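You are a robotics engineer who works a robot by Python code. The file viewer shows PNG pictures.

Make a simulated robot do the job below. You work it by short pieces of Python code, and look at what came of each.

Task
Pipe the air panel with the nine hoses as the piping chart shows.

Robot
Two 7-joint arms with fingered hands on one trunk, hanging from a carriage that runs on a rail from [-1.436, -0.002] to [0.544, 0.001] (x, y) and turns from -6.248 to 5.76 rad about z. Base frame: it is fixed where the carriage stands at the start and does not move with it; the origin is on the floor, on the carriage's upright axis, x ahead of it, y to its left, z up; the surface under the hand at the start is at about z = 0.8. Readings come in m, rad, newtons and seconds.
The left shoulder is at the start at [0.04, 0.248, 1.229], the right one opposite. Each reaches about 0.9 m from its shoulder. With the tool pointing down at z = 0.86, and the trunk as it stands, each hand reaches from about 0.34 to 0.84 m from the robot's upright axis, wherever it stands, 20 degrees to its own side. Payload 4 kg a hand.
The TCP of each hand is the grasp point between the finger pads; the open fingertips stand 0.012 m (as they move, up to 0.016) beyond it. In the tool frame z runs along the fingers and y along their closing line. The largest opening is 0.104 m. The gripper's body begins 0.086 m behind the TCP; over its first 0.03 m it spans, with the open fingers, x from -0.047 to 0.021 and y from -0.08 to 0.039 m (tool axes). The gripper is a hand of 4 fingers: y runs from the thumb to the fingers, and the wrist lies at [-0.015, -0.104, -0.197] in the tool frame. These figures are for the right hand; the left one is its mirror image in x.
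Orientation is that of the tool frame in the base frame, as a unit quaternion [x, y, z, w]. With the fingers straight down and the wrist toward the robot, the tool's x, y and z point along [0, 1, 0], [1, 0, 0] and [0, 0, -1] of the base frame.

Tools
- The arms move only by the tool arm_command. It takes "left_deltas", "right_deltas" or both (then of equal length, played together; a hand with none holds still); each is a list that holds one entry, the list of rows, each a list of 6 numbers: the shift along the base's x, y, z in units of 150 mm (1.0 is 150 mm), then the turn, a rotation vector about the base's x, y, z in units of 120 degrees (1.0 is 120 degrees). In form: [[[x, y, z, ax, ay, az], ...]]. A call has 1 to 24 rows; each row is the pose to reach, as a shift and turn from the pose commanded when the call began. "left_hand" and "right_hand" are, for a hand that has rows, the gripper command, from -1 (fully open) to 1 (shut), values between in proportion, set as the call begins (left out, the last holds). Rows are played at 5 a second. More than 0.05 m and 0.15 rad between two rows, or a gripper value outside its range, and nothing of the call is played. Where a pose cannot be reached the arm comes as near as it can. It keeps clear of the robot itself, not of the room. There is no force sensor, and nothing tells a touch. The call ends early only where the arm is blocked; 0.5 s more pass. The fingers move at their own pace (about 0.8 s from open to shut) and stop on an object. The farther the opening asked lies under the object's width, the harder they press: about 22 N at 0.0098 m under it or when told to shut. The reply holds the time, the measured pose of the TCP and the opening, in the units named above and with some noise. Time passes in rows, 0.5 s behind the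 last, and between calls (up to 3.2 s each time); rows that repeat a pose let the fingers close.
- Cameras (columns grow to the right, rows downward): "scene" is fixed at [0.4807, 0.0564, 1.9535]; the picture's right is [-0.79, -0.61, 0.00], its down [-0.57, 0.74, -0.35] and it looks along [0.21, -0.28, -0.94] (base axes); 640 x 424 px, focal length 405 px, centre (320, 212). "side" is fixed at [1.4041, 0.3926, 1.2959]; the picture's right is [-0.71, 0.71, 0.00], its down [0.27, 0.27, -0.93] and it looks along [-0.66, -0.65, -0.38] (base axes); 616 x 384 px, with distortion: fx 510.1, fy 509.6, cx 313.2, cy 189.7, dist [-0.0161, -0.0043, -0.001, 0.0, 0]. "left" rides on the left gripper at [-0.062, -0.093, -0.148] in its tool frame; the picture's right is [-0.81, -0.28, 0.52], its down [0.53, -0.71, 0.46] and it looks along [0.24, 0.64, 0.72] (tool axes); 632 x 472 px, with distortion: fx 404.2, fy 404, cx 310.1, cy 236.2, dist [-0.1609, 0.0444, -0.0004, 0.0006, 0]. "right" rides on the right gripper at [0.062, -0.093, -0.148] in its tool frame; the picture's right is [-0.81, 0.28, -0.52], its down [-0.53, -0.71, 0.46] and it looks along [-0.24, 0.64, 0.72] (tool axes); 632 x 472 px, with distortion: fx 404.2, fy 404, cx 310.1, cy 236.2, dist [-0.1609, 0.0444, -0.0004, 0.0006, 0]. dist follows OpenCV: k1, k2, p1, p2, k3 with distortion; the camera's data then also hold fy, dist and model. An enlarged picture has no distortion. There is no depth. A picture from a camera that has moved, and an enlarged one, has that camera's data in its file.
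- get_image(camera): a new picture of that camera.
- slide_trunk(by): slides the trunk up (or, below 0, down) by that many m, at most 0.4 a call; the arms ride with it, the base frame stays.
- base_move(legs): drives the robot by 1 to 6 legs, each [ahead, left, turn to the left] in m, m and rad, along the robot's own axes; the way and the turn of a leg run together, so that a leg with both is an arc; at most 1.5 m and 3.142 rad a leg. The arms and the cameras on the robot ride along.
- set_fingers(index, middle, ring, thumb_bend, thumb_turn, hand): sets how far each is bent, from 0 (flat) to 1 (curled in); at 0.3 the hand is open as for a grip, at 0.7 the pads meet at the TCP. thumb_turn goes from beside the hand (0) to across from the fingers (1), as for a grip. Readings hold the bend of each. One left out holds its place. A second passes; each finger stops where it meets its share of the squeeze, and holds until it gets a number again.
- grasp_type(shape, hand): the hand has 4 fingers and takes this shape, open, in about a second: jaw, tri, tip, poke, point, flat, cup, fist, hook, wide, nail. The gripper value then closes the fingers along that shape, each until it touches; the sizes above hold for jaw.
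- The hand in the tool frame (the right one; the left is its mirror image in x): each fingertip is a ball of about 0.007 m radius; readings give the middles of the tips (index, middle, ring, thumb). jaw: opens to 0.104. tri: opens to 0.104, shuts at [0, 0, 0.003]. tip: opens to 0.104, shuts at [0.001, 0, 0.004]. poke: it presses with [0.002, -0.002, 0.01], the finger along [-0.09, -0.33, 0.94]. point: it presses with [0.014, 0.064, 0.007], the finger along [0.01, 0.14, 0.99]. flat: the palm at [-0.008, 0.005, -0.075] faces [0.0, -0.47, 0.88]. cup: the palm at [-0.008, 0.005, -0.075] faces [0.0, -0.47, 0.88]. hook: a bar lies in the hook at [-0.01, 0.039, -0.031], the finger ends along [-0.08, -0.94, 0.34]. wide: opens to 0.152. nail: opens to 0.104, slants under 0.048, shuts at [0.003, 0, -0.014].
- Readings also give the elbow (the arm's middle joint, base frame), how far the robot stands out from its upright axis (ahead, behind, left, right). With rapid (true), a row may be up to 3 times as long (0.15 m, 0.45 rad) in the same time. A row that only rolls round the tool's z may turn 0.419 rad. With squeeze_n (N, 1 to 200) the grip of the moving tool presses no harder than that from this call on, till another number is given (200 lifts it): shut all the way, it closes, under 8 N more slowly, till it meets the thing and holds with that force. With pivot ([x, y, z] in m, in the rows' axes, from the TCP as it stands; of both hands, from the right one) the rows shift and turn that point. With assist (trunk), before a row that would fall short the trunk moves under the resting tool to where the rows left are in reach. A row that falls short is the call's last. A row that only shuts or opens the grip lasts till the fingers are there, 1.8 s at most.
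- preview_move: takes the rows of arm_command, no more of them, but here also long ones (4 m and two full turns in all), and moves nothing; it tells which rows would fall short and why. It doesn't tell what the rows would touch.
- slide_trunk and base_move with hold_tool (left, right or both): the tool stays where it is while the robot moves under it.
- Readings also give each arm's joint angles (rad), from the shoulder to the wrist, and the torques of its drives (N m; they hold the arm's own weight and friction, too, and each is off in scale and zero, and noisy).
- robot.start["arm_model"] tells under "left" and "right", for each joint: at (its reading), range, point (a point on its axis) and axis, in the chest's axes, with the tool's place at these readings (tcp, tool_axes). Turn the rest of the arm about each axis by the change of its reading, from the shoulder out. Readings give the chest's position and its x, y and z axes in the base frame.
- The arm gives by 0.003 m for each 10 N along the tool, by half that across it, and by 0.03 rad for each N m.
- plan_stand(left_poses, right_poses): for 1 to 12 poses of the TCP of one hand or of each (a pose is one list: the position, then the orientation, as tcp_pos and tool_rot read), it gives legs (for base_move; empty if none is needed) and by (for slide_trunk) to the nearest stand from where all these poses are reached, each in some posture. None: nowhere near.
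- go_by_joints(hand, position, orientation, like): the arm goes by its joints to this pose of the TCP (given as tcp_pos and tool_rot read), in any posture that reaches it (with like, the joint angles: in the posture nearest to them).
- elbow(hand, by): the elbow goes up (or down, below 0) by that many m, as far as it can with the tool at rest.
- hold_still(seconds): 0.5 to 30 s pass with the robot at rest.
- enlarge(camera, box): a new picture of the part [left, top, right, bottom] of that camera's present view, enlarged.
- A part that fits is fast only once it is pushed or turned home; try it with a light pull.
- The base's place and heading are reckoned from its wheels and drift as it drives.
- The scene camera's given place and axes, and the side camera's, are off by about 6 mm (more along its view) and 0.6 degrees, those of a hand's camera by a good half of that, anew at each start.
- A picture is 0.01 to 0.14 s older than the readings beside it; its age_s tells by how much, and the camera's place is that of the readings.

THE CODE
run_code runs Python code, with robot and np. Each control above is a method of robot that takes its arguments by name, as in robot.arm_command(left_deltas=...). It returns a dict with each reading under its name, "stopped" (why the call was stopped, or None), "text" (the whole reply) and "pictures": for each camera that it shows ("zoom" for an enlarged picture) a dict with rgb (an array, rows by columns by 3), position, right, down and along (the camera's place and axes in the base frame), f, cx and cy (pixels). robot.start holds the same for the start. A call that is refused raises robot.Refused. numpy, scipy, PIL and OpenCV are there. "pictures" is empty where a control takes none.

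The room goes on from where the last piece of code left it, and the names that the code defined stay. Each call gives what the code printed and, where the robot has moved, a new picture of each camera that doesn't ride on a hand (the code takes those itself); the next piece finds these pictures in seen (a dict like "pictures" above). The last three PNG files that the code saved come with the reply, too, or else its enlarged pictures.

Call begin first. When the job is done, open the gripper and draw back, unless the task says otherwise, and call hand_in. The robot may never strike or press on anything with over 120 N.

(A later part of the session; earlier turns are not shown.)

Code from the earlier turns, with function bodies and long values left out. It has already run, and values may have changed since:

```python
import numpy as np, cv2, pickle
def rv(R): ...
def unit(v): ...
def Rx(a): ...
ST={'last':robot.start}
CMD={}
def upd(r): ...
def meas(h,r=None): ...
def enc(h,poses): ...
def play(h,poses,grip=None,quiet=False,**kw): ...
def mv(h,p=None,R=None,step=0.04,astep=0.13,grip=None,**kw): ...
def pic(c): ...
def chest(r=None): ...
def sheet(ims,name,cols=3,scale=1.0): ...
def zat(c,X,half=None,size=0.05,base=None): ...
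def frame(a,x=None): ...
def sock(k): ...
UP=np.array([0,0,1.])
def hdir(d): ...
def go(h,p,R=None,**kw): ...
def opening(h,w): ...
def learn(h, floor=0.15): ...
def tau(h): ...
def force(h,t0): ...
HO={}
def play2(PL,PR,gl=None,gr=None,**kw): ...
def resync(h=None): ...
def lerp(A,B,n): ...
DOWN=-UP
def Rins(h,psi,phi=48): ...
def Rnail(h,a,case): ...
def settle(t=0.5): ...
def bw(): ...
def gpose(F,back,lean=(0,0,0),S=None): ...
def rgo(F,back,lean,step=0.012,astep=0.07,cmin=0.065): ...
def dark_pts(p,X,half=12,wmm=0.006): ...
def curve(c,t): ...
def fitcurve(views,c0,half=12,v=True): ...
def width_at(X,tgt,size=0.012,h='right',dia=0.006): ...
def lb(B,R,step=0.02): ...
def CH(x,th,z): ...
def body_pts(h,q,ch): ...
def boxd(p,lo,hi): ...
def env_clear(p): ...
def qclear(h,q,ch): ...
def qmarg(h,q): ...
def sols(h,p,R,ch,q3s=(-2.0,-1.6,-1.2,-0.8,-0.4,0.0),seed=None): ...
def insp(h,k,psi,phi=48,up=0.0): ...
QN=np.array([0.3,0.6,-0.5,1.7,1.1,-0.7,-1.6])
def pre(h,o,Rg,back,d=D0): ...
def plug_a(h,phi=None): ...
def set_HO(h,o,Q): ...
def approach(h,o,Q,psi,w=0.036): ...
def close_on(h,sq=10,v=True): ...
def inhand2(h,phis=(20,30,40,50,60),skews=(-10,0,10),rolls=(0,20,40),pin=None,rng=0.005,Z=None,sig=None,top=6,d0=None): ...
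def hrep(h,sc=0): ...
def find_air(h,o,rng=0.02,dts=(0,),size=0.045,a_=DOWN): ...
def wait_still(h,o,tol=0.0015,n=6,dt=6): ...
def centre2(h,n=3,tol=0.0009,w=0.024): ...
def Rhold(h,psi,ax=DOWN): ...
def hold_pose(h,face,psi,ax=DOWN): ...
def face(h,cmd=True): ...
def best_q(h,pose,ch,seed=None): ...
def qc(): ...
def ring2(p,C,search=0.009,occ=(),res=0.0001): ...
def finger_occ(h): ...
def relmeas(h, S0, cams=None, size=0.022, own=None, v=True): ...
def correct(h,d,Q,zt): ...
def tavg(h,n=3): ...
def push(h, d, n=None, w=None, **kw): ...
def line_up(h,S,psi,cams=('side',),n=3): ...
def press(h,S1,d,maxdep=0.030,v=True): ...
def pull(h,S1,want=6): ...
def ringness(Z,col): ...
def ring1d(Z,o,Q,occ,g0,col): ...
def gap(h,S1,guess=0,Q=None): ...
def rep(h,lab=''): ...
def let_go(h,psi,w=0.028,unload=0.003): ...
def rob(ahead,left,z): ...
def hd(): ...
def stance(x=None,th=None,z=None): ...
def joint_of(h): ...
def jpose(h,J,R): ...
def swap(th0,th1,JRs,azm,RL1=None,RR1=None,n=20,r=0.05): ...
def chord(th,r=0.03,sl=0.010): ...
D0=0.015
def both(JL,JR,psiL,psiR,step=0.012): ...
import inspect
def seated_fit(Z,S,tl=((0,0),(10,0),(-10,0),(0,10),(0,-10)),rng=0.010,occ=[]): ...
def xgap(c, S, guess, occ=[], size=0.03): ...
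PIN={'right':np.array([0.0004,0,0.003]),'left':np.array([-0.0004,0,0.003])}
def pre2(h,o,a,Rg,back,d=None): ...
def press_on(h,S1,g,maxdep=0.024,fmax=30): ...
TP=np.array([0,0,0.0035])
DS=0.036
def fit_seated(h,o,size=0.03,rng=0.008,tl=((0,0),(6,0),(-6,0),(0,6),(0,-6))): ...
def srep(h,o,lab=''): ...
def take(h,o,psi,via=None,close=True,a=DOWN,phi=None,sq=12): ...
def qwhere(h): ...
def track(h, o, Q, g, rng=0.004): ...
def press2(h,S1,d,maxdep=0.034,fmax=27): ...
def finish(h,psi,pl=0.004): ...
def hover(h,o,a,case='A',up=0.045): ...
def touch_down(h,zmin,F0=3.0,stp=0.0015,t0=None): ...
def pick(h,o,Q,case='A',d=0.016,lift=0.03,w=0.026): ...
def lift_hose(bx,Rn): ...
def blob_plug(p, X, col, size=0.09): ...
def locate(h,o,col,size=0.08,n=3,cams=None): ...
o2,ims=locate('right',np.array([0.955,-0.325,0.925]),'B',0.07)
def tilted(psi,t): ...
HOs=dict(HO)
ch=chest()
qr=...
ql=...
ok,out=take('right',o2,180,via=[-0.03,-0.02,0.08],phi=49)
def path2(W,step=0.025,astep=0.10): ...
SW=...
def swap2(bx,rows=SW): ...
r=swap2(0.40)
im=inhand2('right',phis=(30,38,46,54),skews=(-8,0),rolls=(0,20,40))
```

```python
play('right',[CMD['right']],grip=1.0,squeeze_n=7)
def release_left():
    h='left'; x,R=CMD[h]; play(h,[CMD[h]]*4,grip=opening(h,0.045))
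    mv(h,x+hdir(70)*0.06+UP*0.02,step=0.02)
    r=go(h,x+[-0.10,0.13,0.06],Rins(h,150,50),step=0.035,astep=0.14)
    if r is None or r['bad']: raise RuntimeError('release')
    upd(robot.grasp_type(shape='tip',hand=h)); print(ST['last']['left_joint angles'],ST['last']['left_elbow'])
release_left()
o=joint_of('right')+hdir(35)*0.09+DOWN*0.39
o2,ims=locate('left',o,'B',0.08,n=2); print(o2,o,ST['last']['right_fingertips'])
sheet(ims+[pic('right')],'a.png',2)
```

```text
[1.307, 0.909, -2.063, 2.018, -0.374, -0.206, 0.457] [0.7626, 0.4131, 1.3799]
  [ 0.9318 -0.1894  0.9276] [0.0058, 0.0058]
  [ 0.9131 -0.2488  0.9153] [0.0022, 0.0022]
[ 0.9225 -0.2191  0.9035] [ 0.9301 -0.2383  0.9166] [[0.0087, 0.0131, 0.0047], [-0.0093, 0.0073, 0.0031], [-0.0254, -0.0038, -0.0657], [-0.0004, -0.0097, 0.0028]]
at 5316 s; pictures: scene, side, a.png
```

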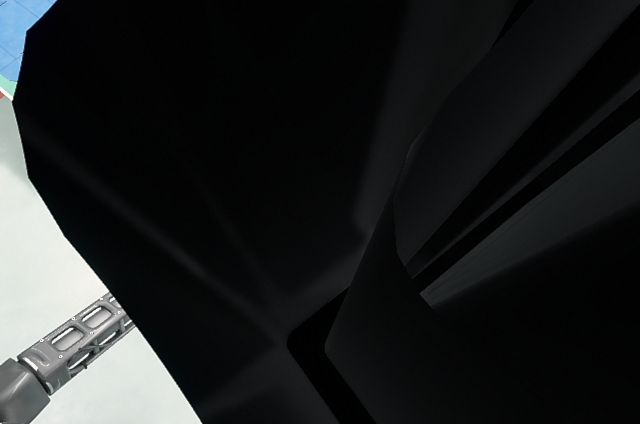

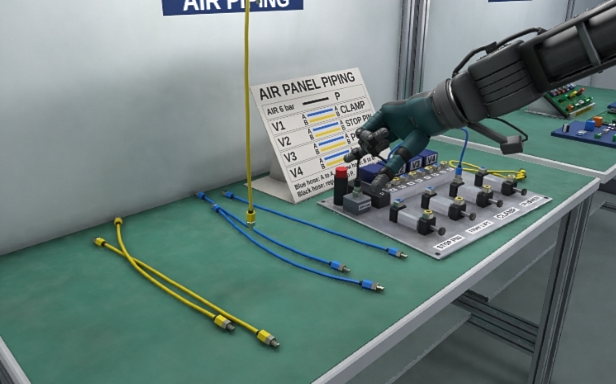

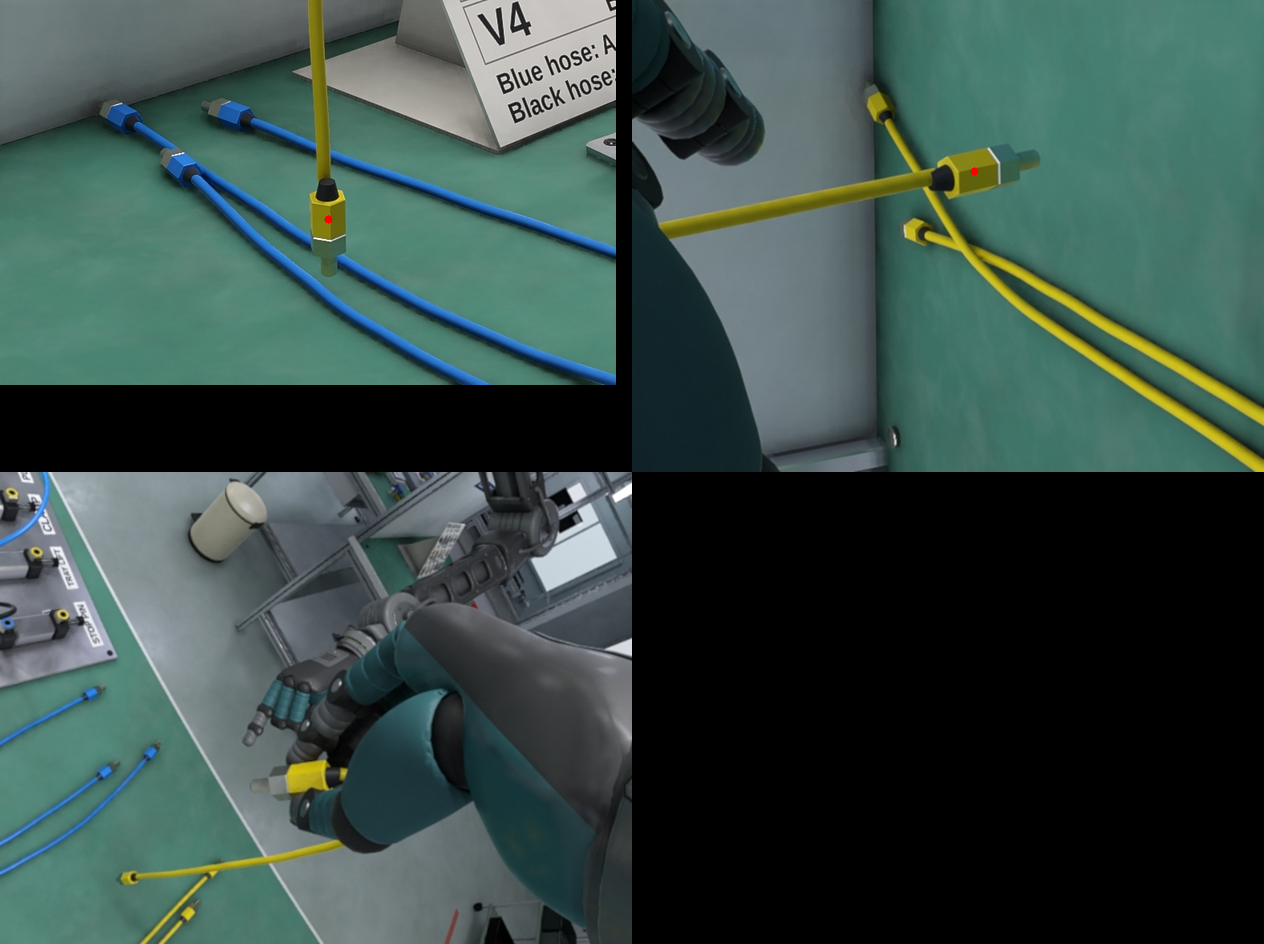

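```python
r=upd(robot.elbow(hand='left',by=-0.16)); resync('left'); print(r['left_joint angles'])
PIN['left']=np.array([0,0,0.0036]); D0=0.017
ok,out=take('left',o2,150,phi=50,sq=200); print(ok,ST['last']['left_joint angles'],ST['last']['right_fingertips'])
D0=0.015; im=inhand2('right',phis=(22,30,38,46),skews=(-14,-6),rolls=(0,20,40)); D0=0.017
sheet(out+[im,zat('side',o2,size=0.1)],'a.png',2)
```

```text
[0.244, 0.819, -0.831, 2.018, 1.007, -0.527, -1.445]
[0.374, 0.312, -0.988, 1.494, 0.808, -0.459, -1.484] [0.182, 0.101]
air [ 0.924  -0.1925  0.903 ] moved [ 1.6 26.6 -0.4] [ 0.07 -0.01 -1.  ] score 0.68 corner az 13
spread [3.7 1.  1. ]
psi 127 o [ 0.923  -0.2084  0.9005] [-0.01  0.02 -1.  ]
left pinch pt [ 0.1 -1.3  1. ] tip [-22.   -2.3  19.8] phi 49.5 skew -2.0 roll(30=flat) 31 score 0.85
left pinch pt [-1.   3.4  3.3] tip [-23.1   2.5  22.1] phi 49.5 skew -1.8 roll(30=flat) 31 score 0.85
left pinch pt [-0.6  0.7  3.3] tip [-22.6  -0.1  22.1] phi 49.6 skew -1.5 roll(30=flat) 31 score 0.86
opening 0.011 [[-0.0019, 0.012, 0.0041], [0.0083, -0.0017, -0.058], [0.0255, -0.004, -0.0645], [0.0013, -0.0095, 0.0022]]
left pinch pt [-0.1  0.1  4.3] tip [-21.8  -3.7  23.1] phi 49.1 skew -7.4 roll(30=flat) 29 score 0.82
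True [0.613, 0.187, -1.016, 0.983, 1.71, -0.756, -2.503] [[0.0105, 0.0125, 0.0045], [-0.0086, 0.0088, 0.003], [-0.0254, -0.0038, -0.0657], [-0.001, -0.0102, 0.0016]]
right pinch pt [ 2.3 -0.9  2.1] tip [19.1 -7.9 22. ] phi 40.1 skew -14.9 roll(30=flat) 41 score 0.83
at 5342 s; pictures: scene, side, a.png
```

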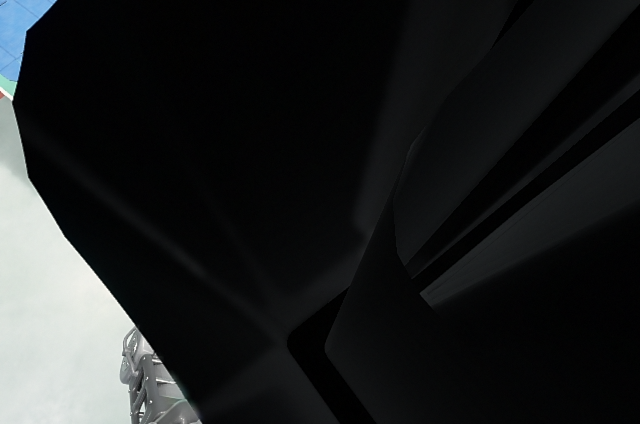

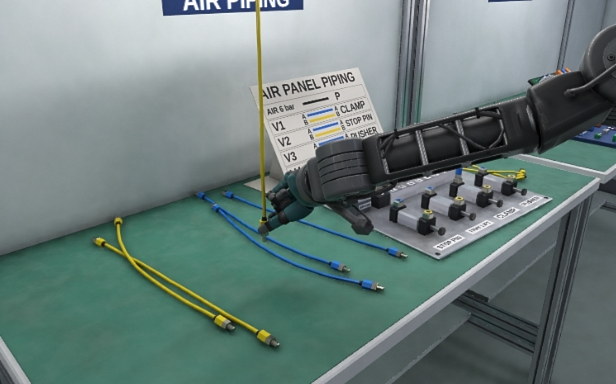

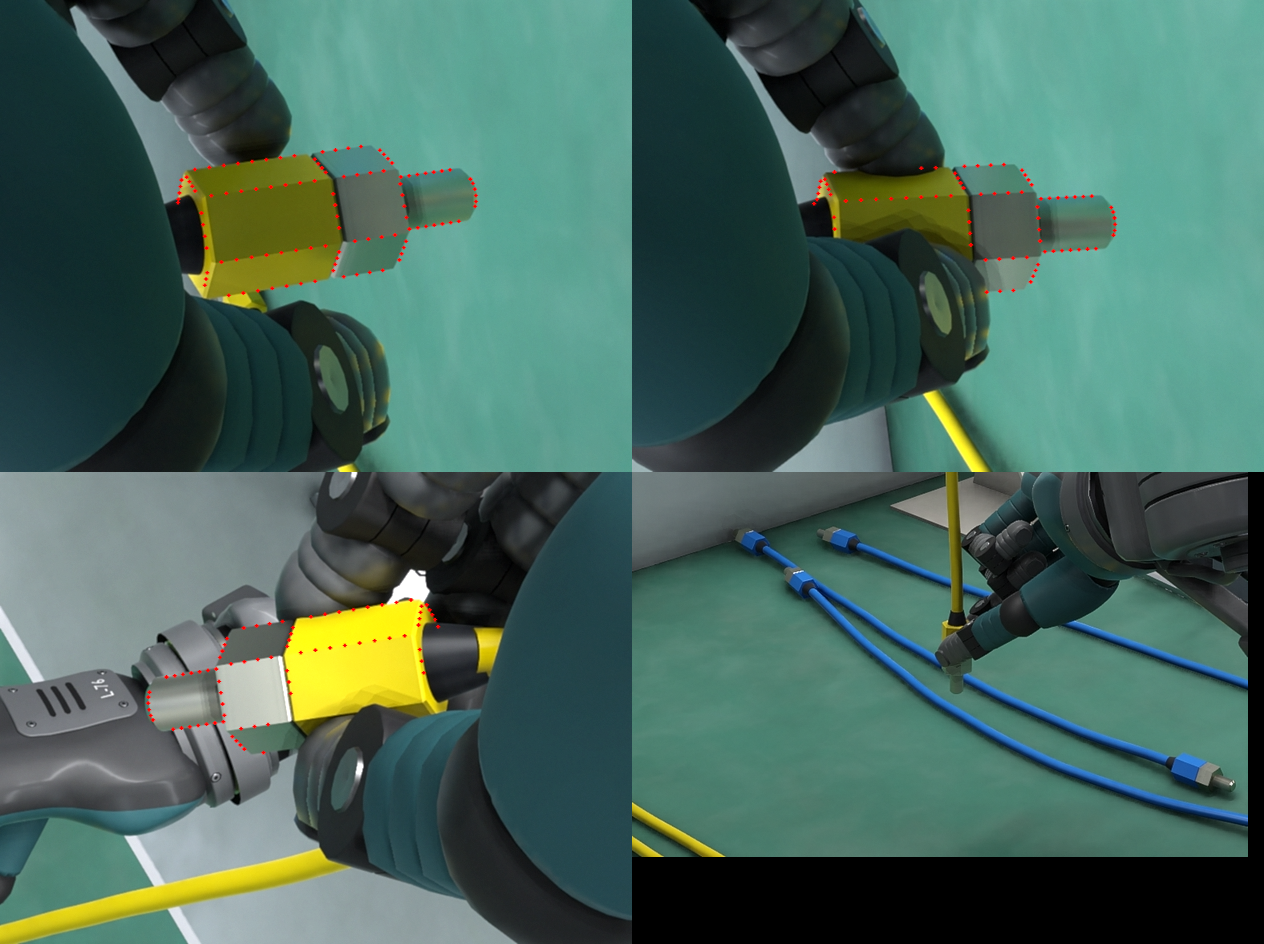

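```python
DH={'left':0.017,'right':0.015}
def look2(h,wide=False):
    global D0
    D0=DH[h]; ot,Rt=HO[h]; at=Rt[:,2]; s=1 if h=='right' else -1; ph=np.degrees(np.arctan2(s*at[0],at[2])); sk=np.degrees(np.arcsin(at[1]))
    return inhand2(h,phis=(ph-10,ph,ph+10) if not wide else (10,25,40,55,70,85),skews=(sk-6,sk,sk+6),rolls=(0,20,40),pin=ot-at*D0)
LV=[([0.55,-0.12,1.02],130,[0.48,-0.31,1.25],205,15),([0.54,-0.06,1.09],130,[0.51,-0.34,1.19],195,5),([0.52,-0.06,1.14],130,[0.52,-0.33,1.14],184,0),([0.49,-0.075,1.16],132,[0.515,-0.295,1.135],180,0)]
def level(bx,rows=LV):
    dx=np.array([bx,0,0]); return path2([(jpose('left',dx+JL,Rhold('left',pl)),jpose('right',dx+JR,Rhold('right',pr,tilted(pr,t)))) for JL,pl,JR,pr,t in rows],step=0.02,astep=0.08)
r=level(0.40); print(r['left_joint angles'],r['right_joint angles'],r['right_elbow'],r['left_fingertips'],r['right_fingertips'])
sheet([look2('left'),look2('right'),zat('side',[0.9,-0.2,1.15],size=0.22),pic('left')],'a.png',2)
```

```text
[0.572, 0.862, -0.902, 1.991, 1.599, -0.67, -1.703] [0.3, 0.768, -0.51, 1.848, 1.342, -0.672, -1.353] [0.424, -0.4818, 1.225] [[-0.0011, 0.0122, 0.0035], [0.0077, -0.0022, -0.059], [0.0255, -0.004, -0.0645], [-0.001, -0.0106, 0.002]] [[0.009, 0.0125, 0.0052], [-0.009, 0.0096, 0.0041], [-0.0254, -0.0038, -0.0657], [-0.0016, -0.0101, 0.0026]]
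left pinch pt [-0.   0.6  5. ] tip [-22.   -1.2  23.9] phi 49.4 skew -3.5 roll(30=flat) 30 score 0.79
right pinch pt [ 2.3 -1.4  2.3] tip [19.1 -8.  22.3] phi 40.1 skew -14.1 roll(30=flat) 43 score 0.9
at 5347 s; pictures: scene, side, a.png
```

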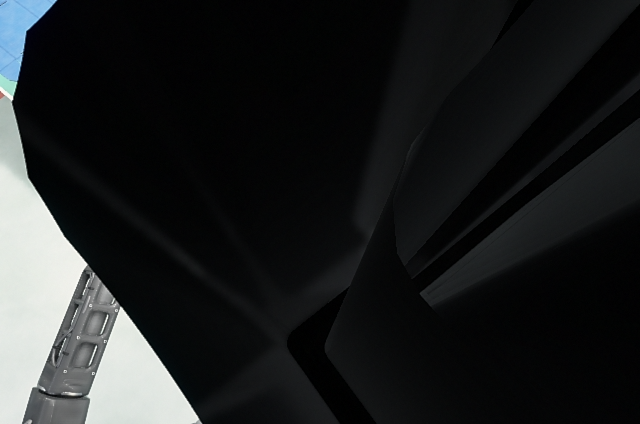

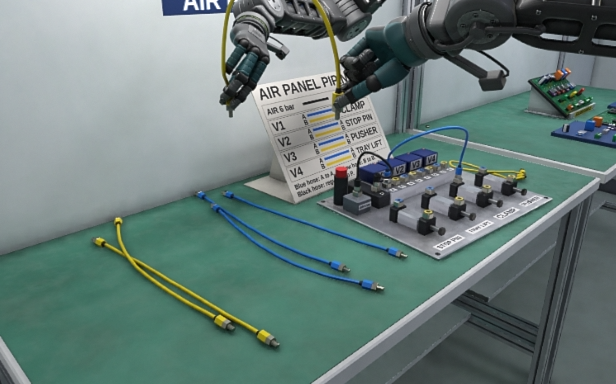

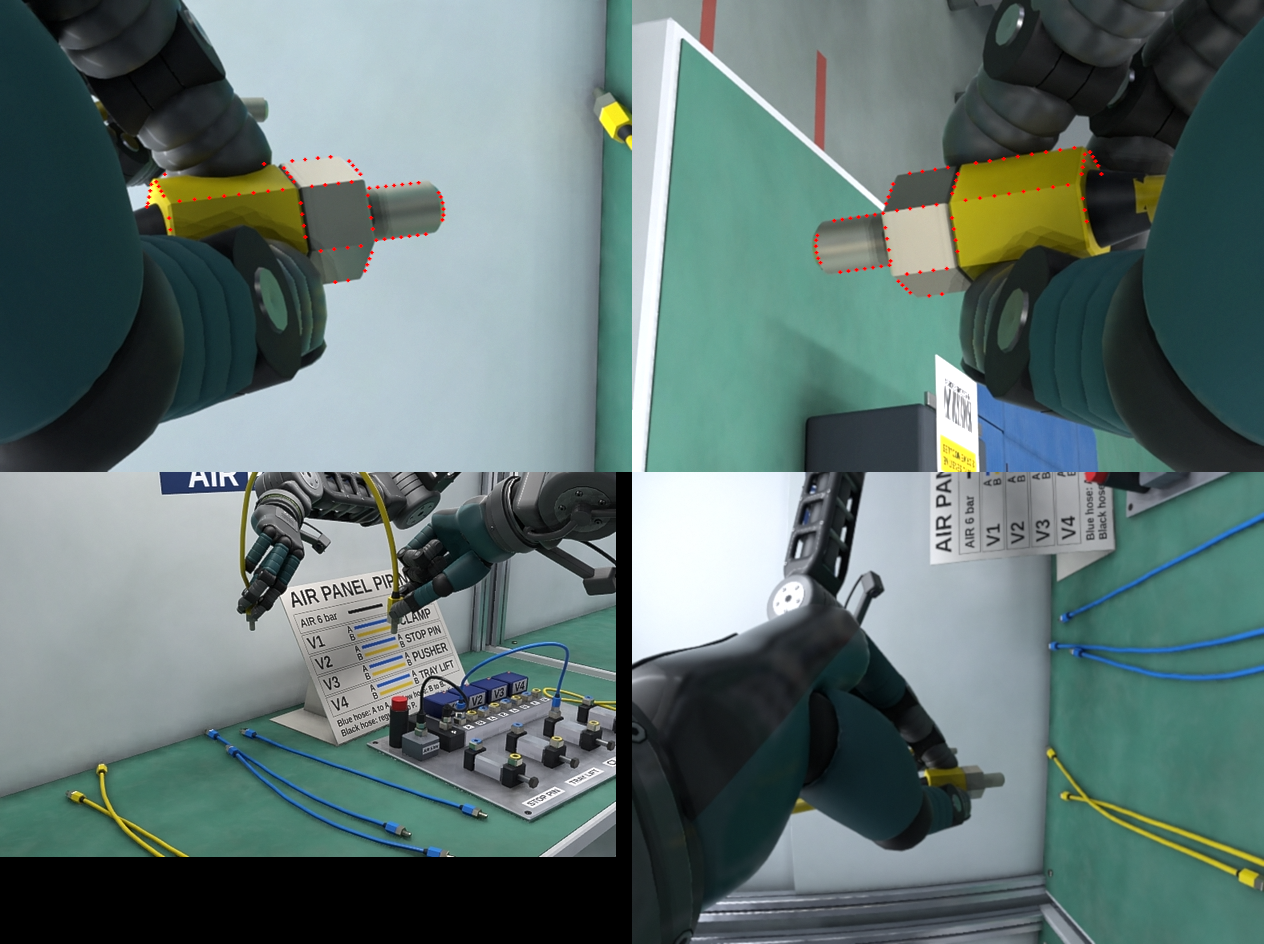

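```python
r=upd(robot.elbow(hand='right',by=-0.04)); resync('right'); print(r['right_elbow'])
stance(-0.08,-14); print(joint_of('left'),joint_of('right'),qwhere('right')[:1])
S=sock('V1B')+[0.002,0.002,0]
both([0.39,-0.07,1.16],[S[0]-0.002,S[1],1.135],132,180)
stance(None,None,1.33); ims=[zat('side',[0.42,-0.2,1.0],size=0.18)]
both([0.385,-0.075,1.02],S+UP*(0.05+0.033),132,180); settle(0.5); learn('right'); print(qwhere('right')[:2],ST['last']['right_joint angles'])
ims+=[look2('right'),zat('side',S+UP*0.04,size=0.08),pic('left')]
sheet(ims,'a.png',2)
```

```text
[0.4204, -0.4411, 1.1907]
stance [-0.0762, 0.0037, -0.259] 1.4495 [0.345, 0.064]
[ 0.4119 -0.0785  1.1618] [ 0.4334 -0.3011  1.1336] [(0.064, [-0.063, -0.441, 1.188], 0.06, 2)]
stance [-0.0762, 0.0037, -0.259] 1.3305 [0.25, 0.068]
[(0.073, [0.272, -0.353, 0.97], 0.025, 6), (0.085, [-0.062, -0.42, 1.055], 0.06, 2)] [0.185, 0.531, -0.387, 1.67, 1.312, -0.747, -1.642]
right pinch pt [ 2.3 -1.4  2.2] tip [19.3 -8.1 22.1] phi 40.6 skew -14.4 roll(30=flat) 43 score 0.82
at 5357 s; pictures: scene, side, a.png
```

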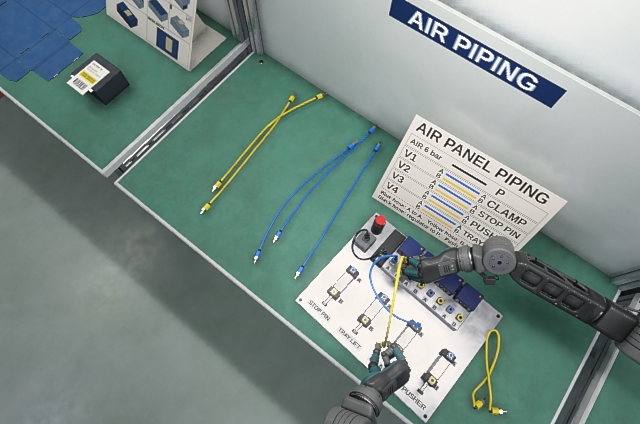

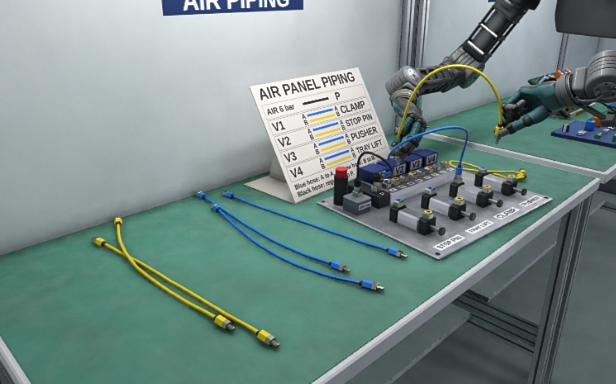

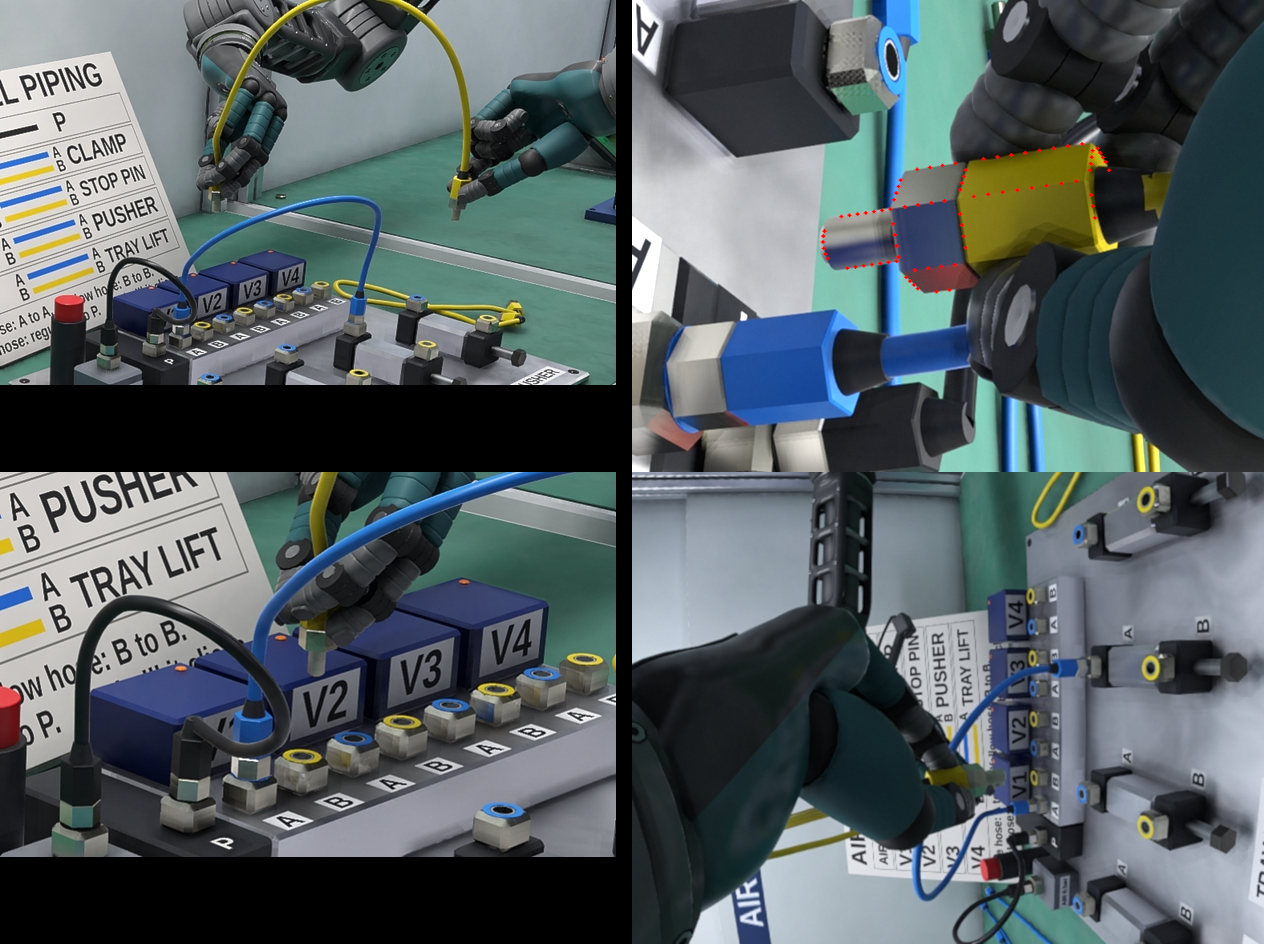

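```python
mv('left',CMD['left'][0]+[0,0,0.02],step=0.008)
h='right'; D0=DH[h]
d,S1,Q,ims=line_up(h,S+[0,0.002,0],180,cams=('side','left')); print(S1-sock('V1B'))
sheet(ims,'a.png',2)
```

```text
right pinch pt [ 2.6 -1.9  1.5] tip [20.  -9.1 20.9] phi 42.0 skew -15.4 roll(30=flat) 42 score 0.79
 own d [-7.4  4.9  8.4] ring 0.98 1.03 tilt [-1.5 -0.5]
  side d [-4.6  4.8  4.6] ring 0.81 plug 0.55 
  left d [-12.1   4.4  10.2] ring 0.82 plug 0.38 
 fused d [-9.1  3.3  7.4] n 3
right pinch pt [ 2.6 -2.   1.5] tip [20.  -9.1 20.8] phi 42.0 skew -15.4 roll(30=flat) 42 score 0.82
 own d [3.7 1.8 3.5] ring 0.96 1.018 tilt [-0.2 -0.1]
  side d [5. 2. 1.] ring 0.64 plug 0.39 
  left d [7.4 2.5 1.8] ring 0.92 plug 0.66 
 fused d [7.1 3.2 2.1] n 3
right pinch pt [ 2.4 -1.6  2. ] tip [19.5 -8.3 21.8] phi 40.8 skew -14.5 roll(30=flat) 43 score 0.81
 own d [-3.2 -0.8  5. ] ring 0.92 1.027 tilt [1.3 0.4]
  side d [-1.3 -1.   2.8] ring 0.75 plug 0.51 
  left d [0.7 0.3 2.9] ring 0.86 plug 0.66 
 fused d [0.5 0.5 3.4] n 3
right pinch pt [ 2.4 -1.6  2. ] tip [19.4 -8.4 21.8] phi 40.7 skew -14.6 roll(30=flat) 43 score 0.81
 own d [-3.8 -2.1  4.9] ring 0.92 1.025 tilt [0.2 0.1]
  side d [-2.1 -1.9  2.2] ring 0.72 plug 0.45 
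  left d [ 0.3 -0.7  2.6] ring 0.86 plug 0.7 
 fused d [ 0.1 -0.4  3.1] n 3
[0.0052 0.001  0.    ]
at 5366 s; pictures: scene, side, a.png
```

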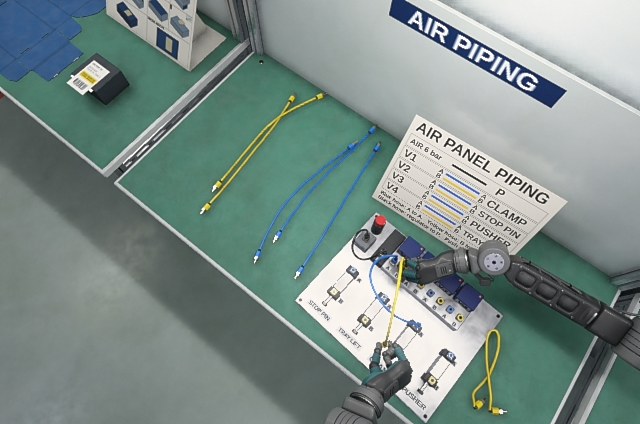

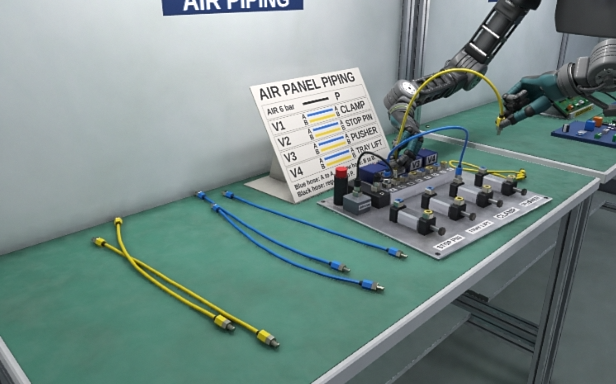

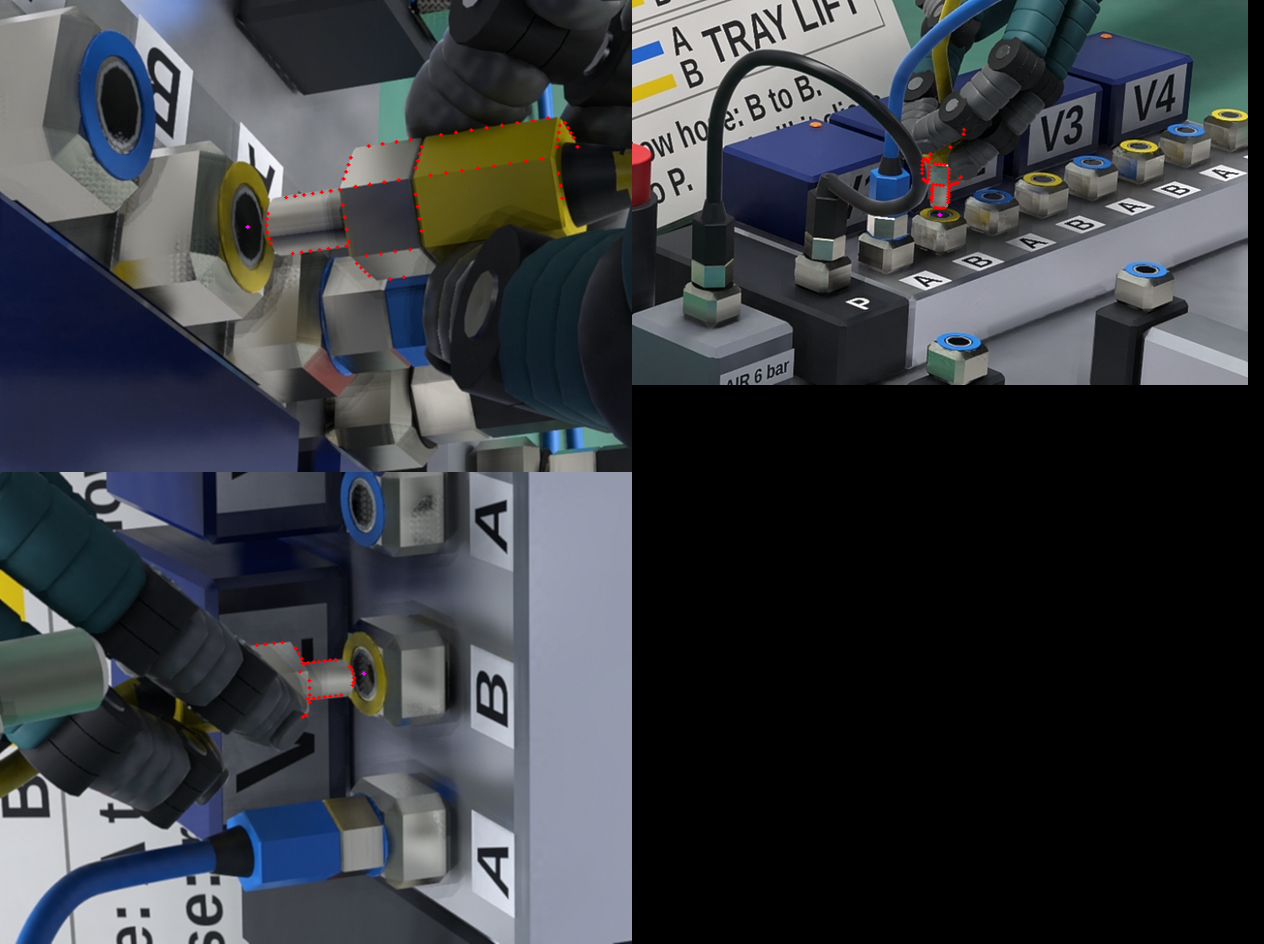

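```python
src=inspect.getsource(relmeas)
src=src.replace("S1,sc,k,im=ring2(Z,S0,0.006,pocc); d0=T-S1","S1,sc,k,im=ring2(Z,S0,0.008,pocc); d0=T-S1; dk=d0+(S1-Z['position'])*(1-1/k)")
src=src.replace("ok=sc>0.55 and s2>0.3","uu=unit(T2-Zc['position']); er=(T2-Sc)-dk; er=er-uu*(er@uu); ok=sc>0.55 and s2>0.3 and np.linalg.norm(er)<0.0032")
src=src.replace("A=np.eye(3)*0.02; b=d0*0.02","A=np.eye(3)*0.06; b=dk*0.06").replace("print(' own d',np.round(d0*1000,1),","print(' own d',np.round(dk*1000,1),")
exec(src); RELSRC=src
st,ims=press2(h,S1,d)
sheet(ims[-4:],'a.png',2)
```

```text
in 5 F [-1.7 -1.   4.3] moved [-0.6  0.6 -4.8] gap 9.2 0.82 0.72 tilt [ 1.  -0.1] slip -0.4
in 9 F [-3.9  0.1  5.8] moved [-1.5  0.7 -8.5] gap 6.9 0.88 0.66 tilt [ 2.9 -2. ] slip -1.4
in 13 F [-4.   0.7  8.8] moved [  0.3  -1.1 -10.2] gap 6.0 0.89 0.62 tilt [ 0.7 -1.4] slip -1.8
in 17 F [-5.5  0.8 13.3] moved [  1.7  -0.6 -11.3] gap 5.3 0.82 0.51 tilt [-1.6 -0.9] slip -3.4
in 21 F [ 1.9 -0.2  8.8] moved [  4.9   0.  -17.5] gap 5.0 0.77 0.44 tilt [ 3.2 -3.3] slip -7.1
stuck
at 5375 s; pictures: scene, side, a.png
```

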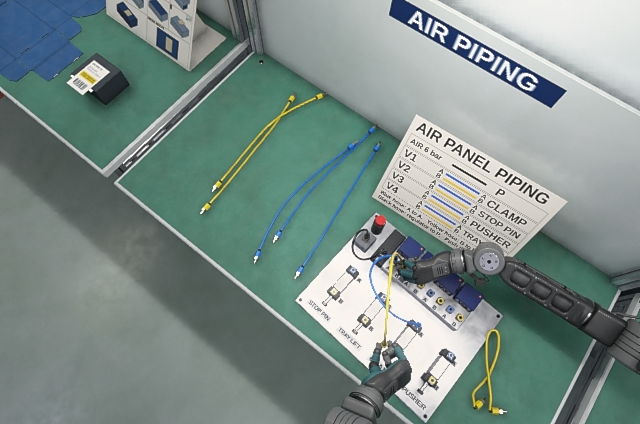

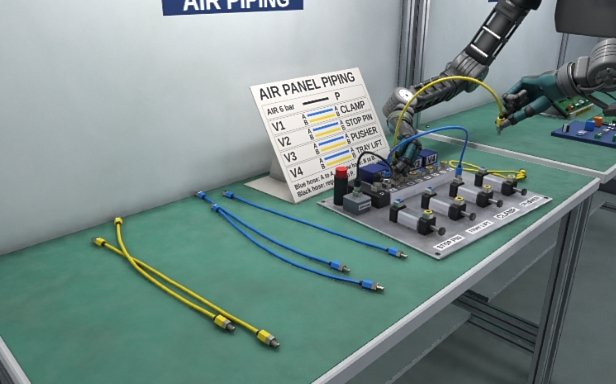

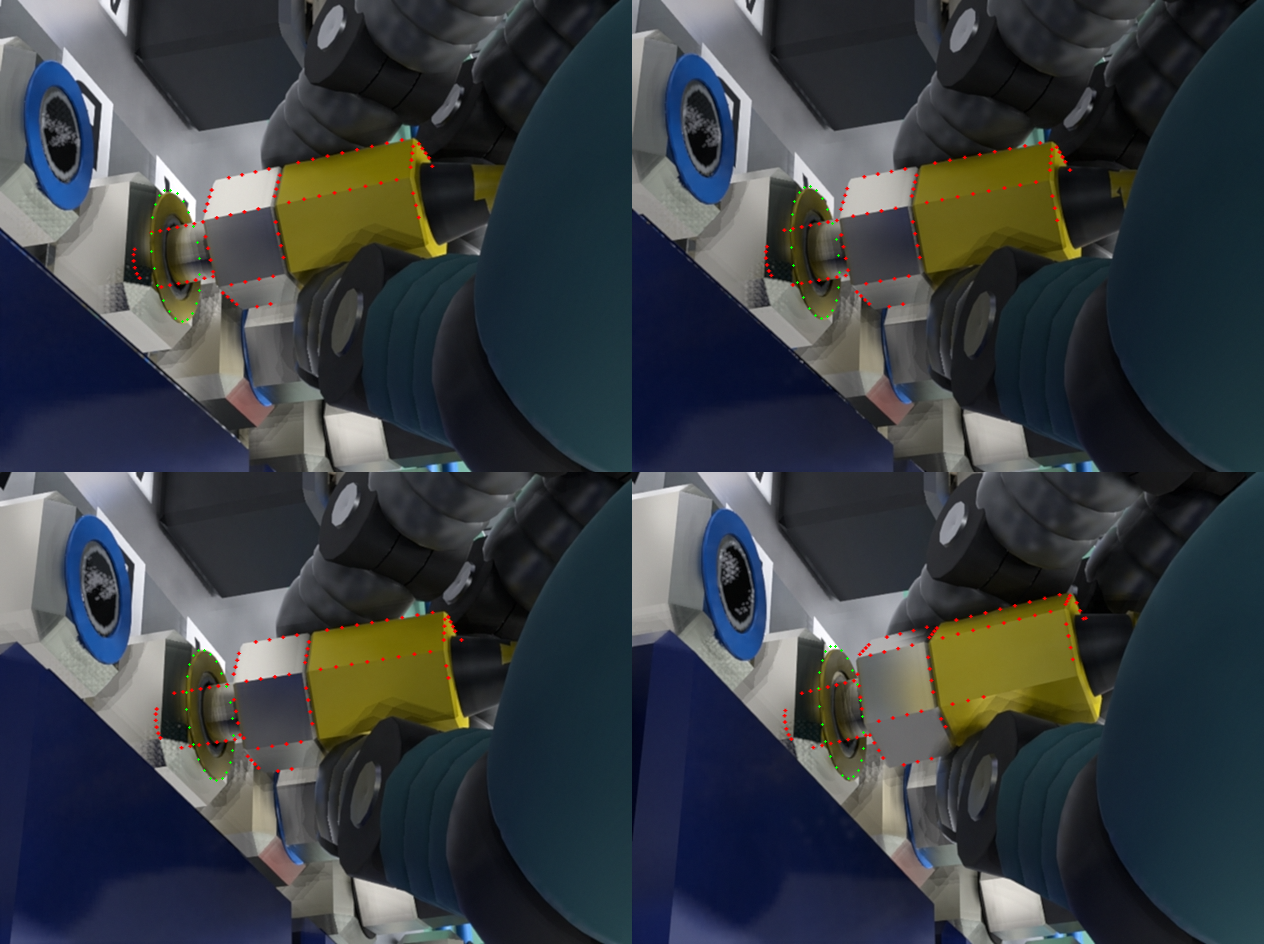

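```python
def unload_open(h,w=0.028):
    xm=meas(h)[0]; push(h,xm+ST['xc0']-ST['xm0']-CMD[h][0],n=5)
    upd(robot.arm_command(**{h+'_deltas':[enc(h,[CMD[h]]*4)],h+'_hand':opening(h,w)})); settle(0.5); resync(h)
def neck_up(h,o,psi,phi=52,back=0.02):
    Rg=Rins(h,psi,phi); r=go(h,o+UP*DS-Rg@TP-Rg[:,2]*back,Rg,step=0.008,astep=0.06,grip=opening(h,0.026)); settle(0.6); learn(h)
    for i in range(3):
        o,Q,s,g,im=fit_seated(h,o); dd=HO[h][0]-HO[h][1][:,2]*DS-TP-[0,-0.001,0]
        if s<0.55: raise RuntimeError('no plug')
        if np.linalg.norm(dd)<0.0013: break
        mv(h,CMD[h][0]+CMD[h][1]@dd,step=0.004); settle(0.6)
    ST['plug']=(o,Q,g); return im
def shoulder(h,maxdep=0.028,fmax=24):
    o,Q,g=ST['plug']; play(h,[CMD[h]]*3,grip=opening(h,0.014)); play(h,[CMD[h]]*3,grip=opening(h,0.008)); settle(0.5)
    ST['t00']=tau(h); ST['xm0']=meas(h)[0]; ST['xc0']=CMD[h][0].copy(); ref=ST['xm0'].copy()
    push(h,DOWN*0.003,n=2); push(h,[0,0,0],n=3,squeeze_n=200,**{h+'_hand':1.0}); dep=0.003; seat=0; ims=[]; st='max'
    while dep<maxdep:
        push(h,-0.7*(meas(h)[0]-ref)*[1,1,0]+DOWN*0.0035); dep+=0.0035; F=force(h,ST['t00']); t=track(h,o+DOWN*min(g,0.001),Q,max(g-0.001,0))
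        if t is None: st='lost'; break
        o,Q,s,g,sc,ot,im=t; ims.append(im); tl=np.degrees(Q[:2,2]); ft=np.array(ST['last'][h+'_fingertips']); nk=ot-CMD[h][1].T@Q[:,2]*DS
        print('in',round(dep*1000),'F',np.round(F,1),'moved',np.round((meas(h)[0]-ST['xm0'])*1000,1),'gap',round(g*1000,1),round(s,2),round(sc,2),'tilt',np.round(tl,1),'neck',np.round(nk*1000,1),'spread',round((ft[0,1]-ft[3,1])*1000,1))
        ref=ref+np.r_[np.clip(tl,-5,5),0]*0.0002
        if s<0.45 or sc<0.3: st='unsure'; break
        if seat: st='home' if g<0.0008 else 'check'; break
        if g<0.0009: seat=1
        if F[2]>fmax or ft[0,1]-ft[3,1]>0.0215 or np.abs(tl).max()>9: st='home?' if seat else 'stuck'; break
    ST['plug']=(o,Q,g); print(st); return st,ims
unload_open(h); x,R=CMD[h]
mv(h,x+hdir(180)*0.012+UP*0.014,step=0.005); mv(h,x+hdir(185)*0.045+UP*0.06,step=0.01)
upd(robot.grasp_type(shape='tip',hand=h)); play(h,[CMD[h]]*4,grip=opening(h,0.026))
ims=[zat('side',S1+UP*0.05,size=0.08)]
ims.append(neck_up(h,S1+UP*0.005+[-0.002,0,0],178)); ims+=[zat('side',S1+UP*0.03,size=0.04),zat('left',S1+UP*0.03,size=0.04)]
sheet(ims,'a.png',2)
```

```text
plug [ 0.4402 -0.2901  0.8602] tilt [-0.6  0.5] 0.75 gap 5.0 0.87 neck in tool [-9.3  5.5 22.5]
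 plug [ 0.4413 -0.2915  0.8592] tilt [-0.9  0.4] 0.77 gap 5.0 0.87 neck in tool [0.4 0.  3.5]
at 5389 s; pictures: scene, side, a.png
```

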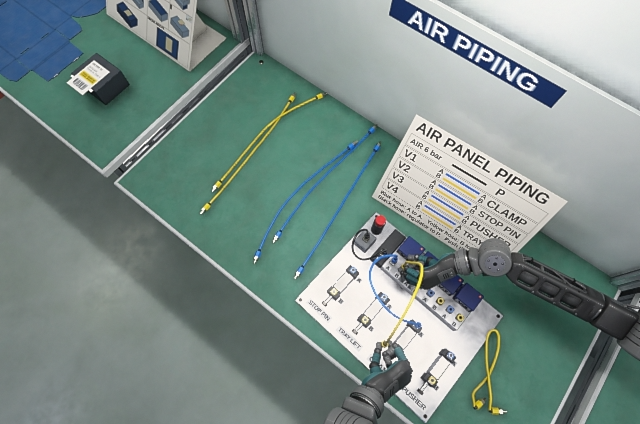

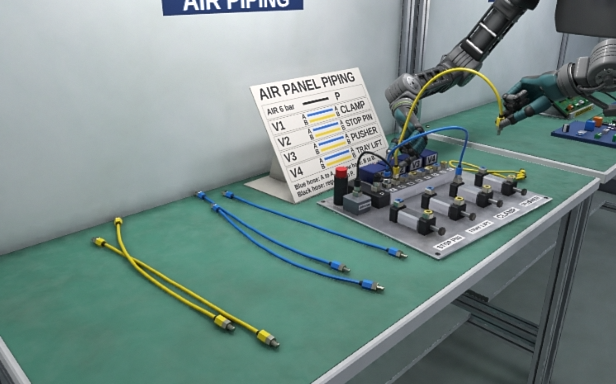

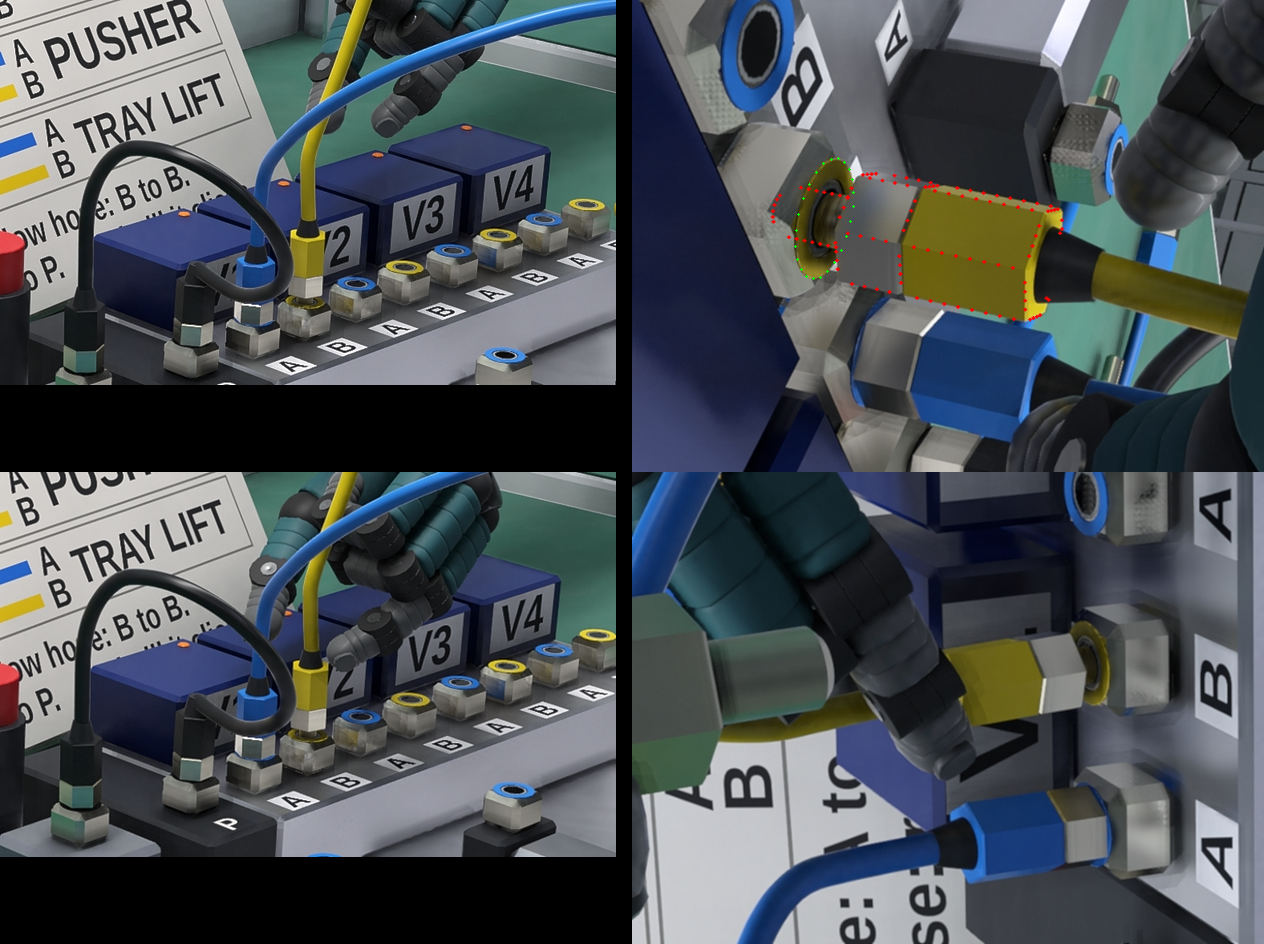

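```python
st,ims=shoulder(h)
sheet(ims[-3:]+[zat('side',S1+UP*0.03,size=0.04)],'a.png',2)
```

```text
in 7 F [2.1 2.7 5.2] moved [ 0.3 -0.3 -4.9] gap 4.9 0.81 0.74 tilt [-0.9  4.3] neck [-1.6 -3.4  0.9] spread 15.9
in 10 F [4.4 2.4 8.8] moved [ 0.3 -0.1 -5.1] gap 4.6 0.79 0.75 tilt [-4.2  3. ] neck [-2.7 -3.2  1.1] spread 15.9
in 14 F [ 1.2  0.8 14.9] moved [ 2.2  2.8 -6.2] gap 4.5 0.84 0.76 tilt [-5.1  2. ] neck [-2.9 -3.2  0.3] spread 15.9
in 17 F [ 1.   1.4 13.8] moved [ -0.7   0.6 -10.5] gap -0.2 0.78 0.55 tilt [-3.2  1.1] neck [-3.  -2.7  1. ] spread 15.9
in 20 F [ 3.   1.6 17.7] moved [ -1.5   1.9 -10.8] gap -0.2 0.81 0.57 tilt [-1.5  0.3] neck [-3.2 -2.6  0.4] spread 15.9
home
at 5401 s; pictures: scene, side, a.png
```

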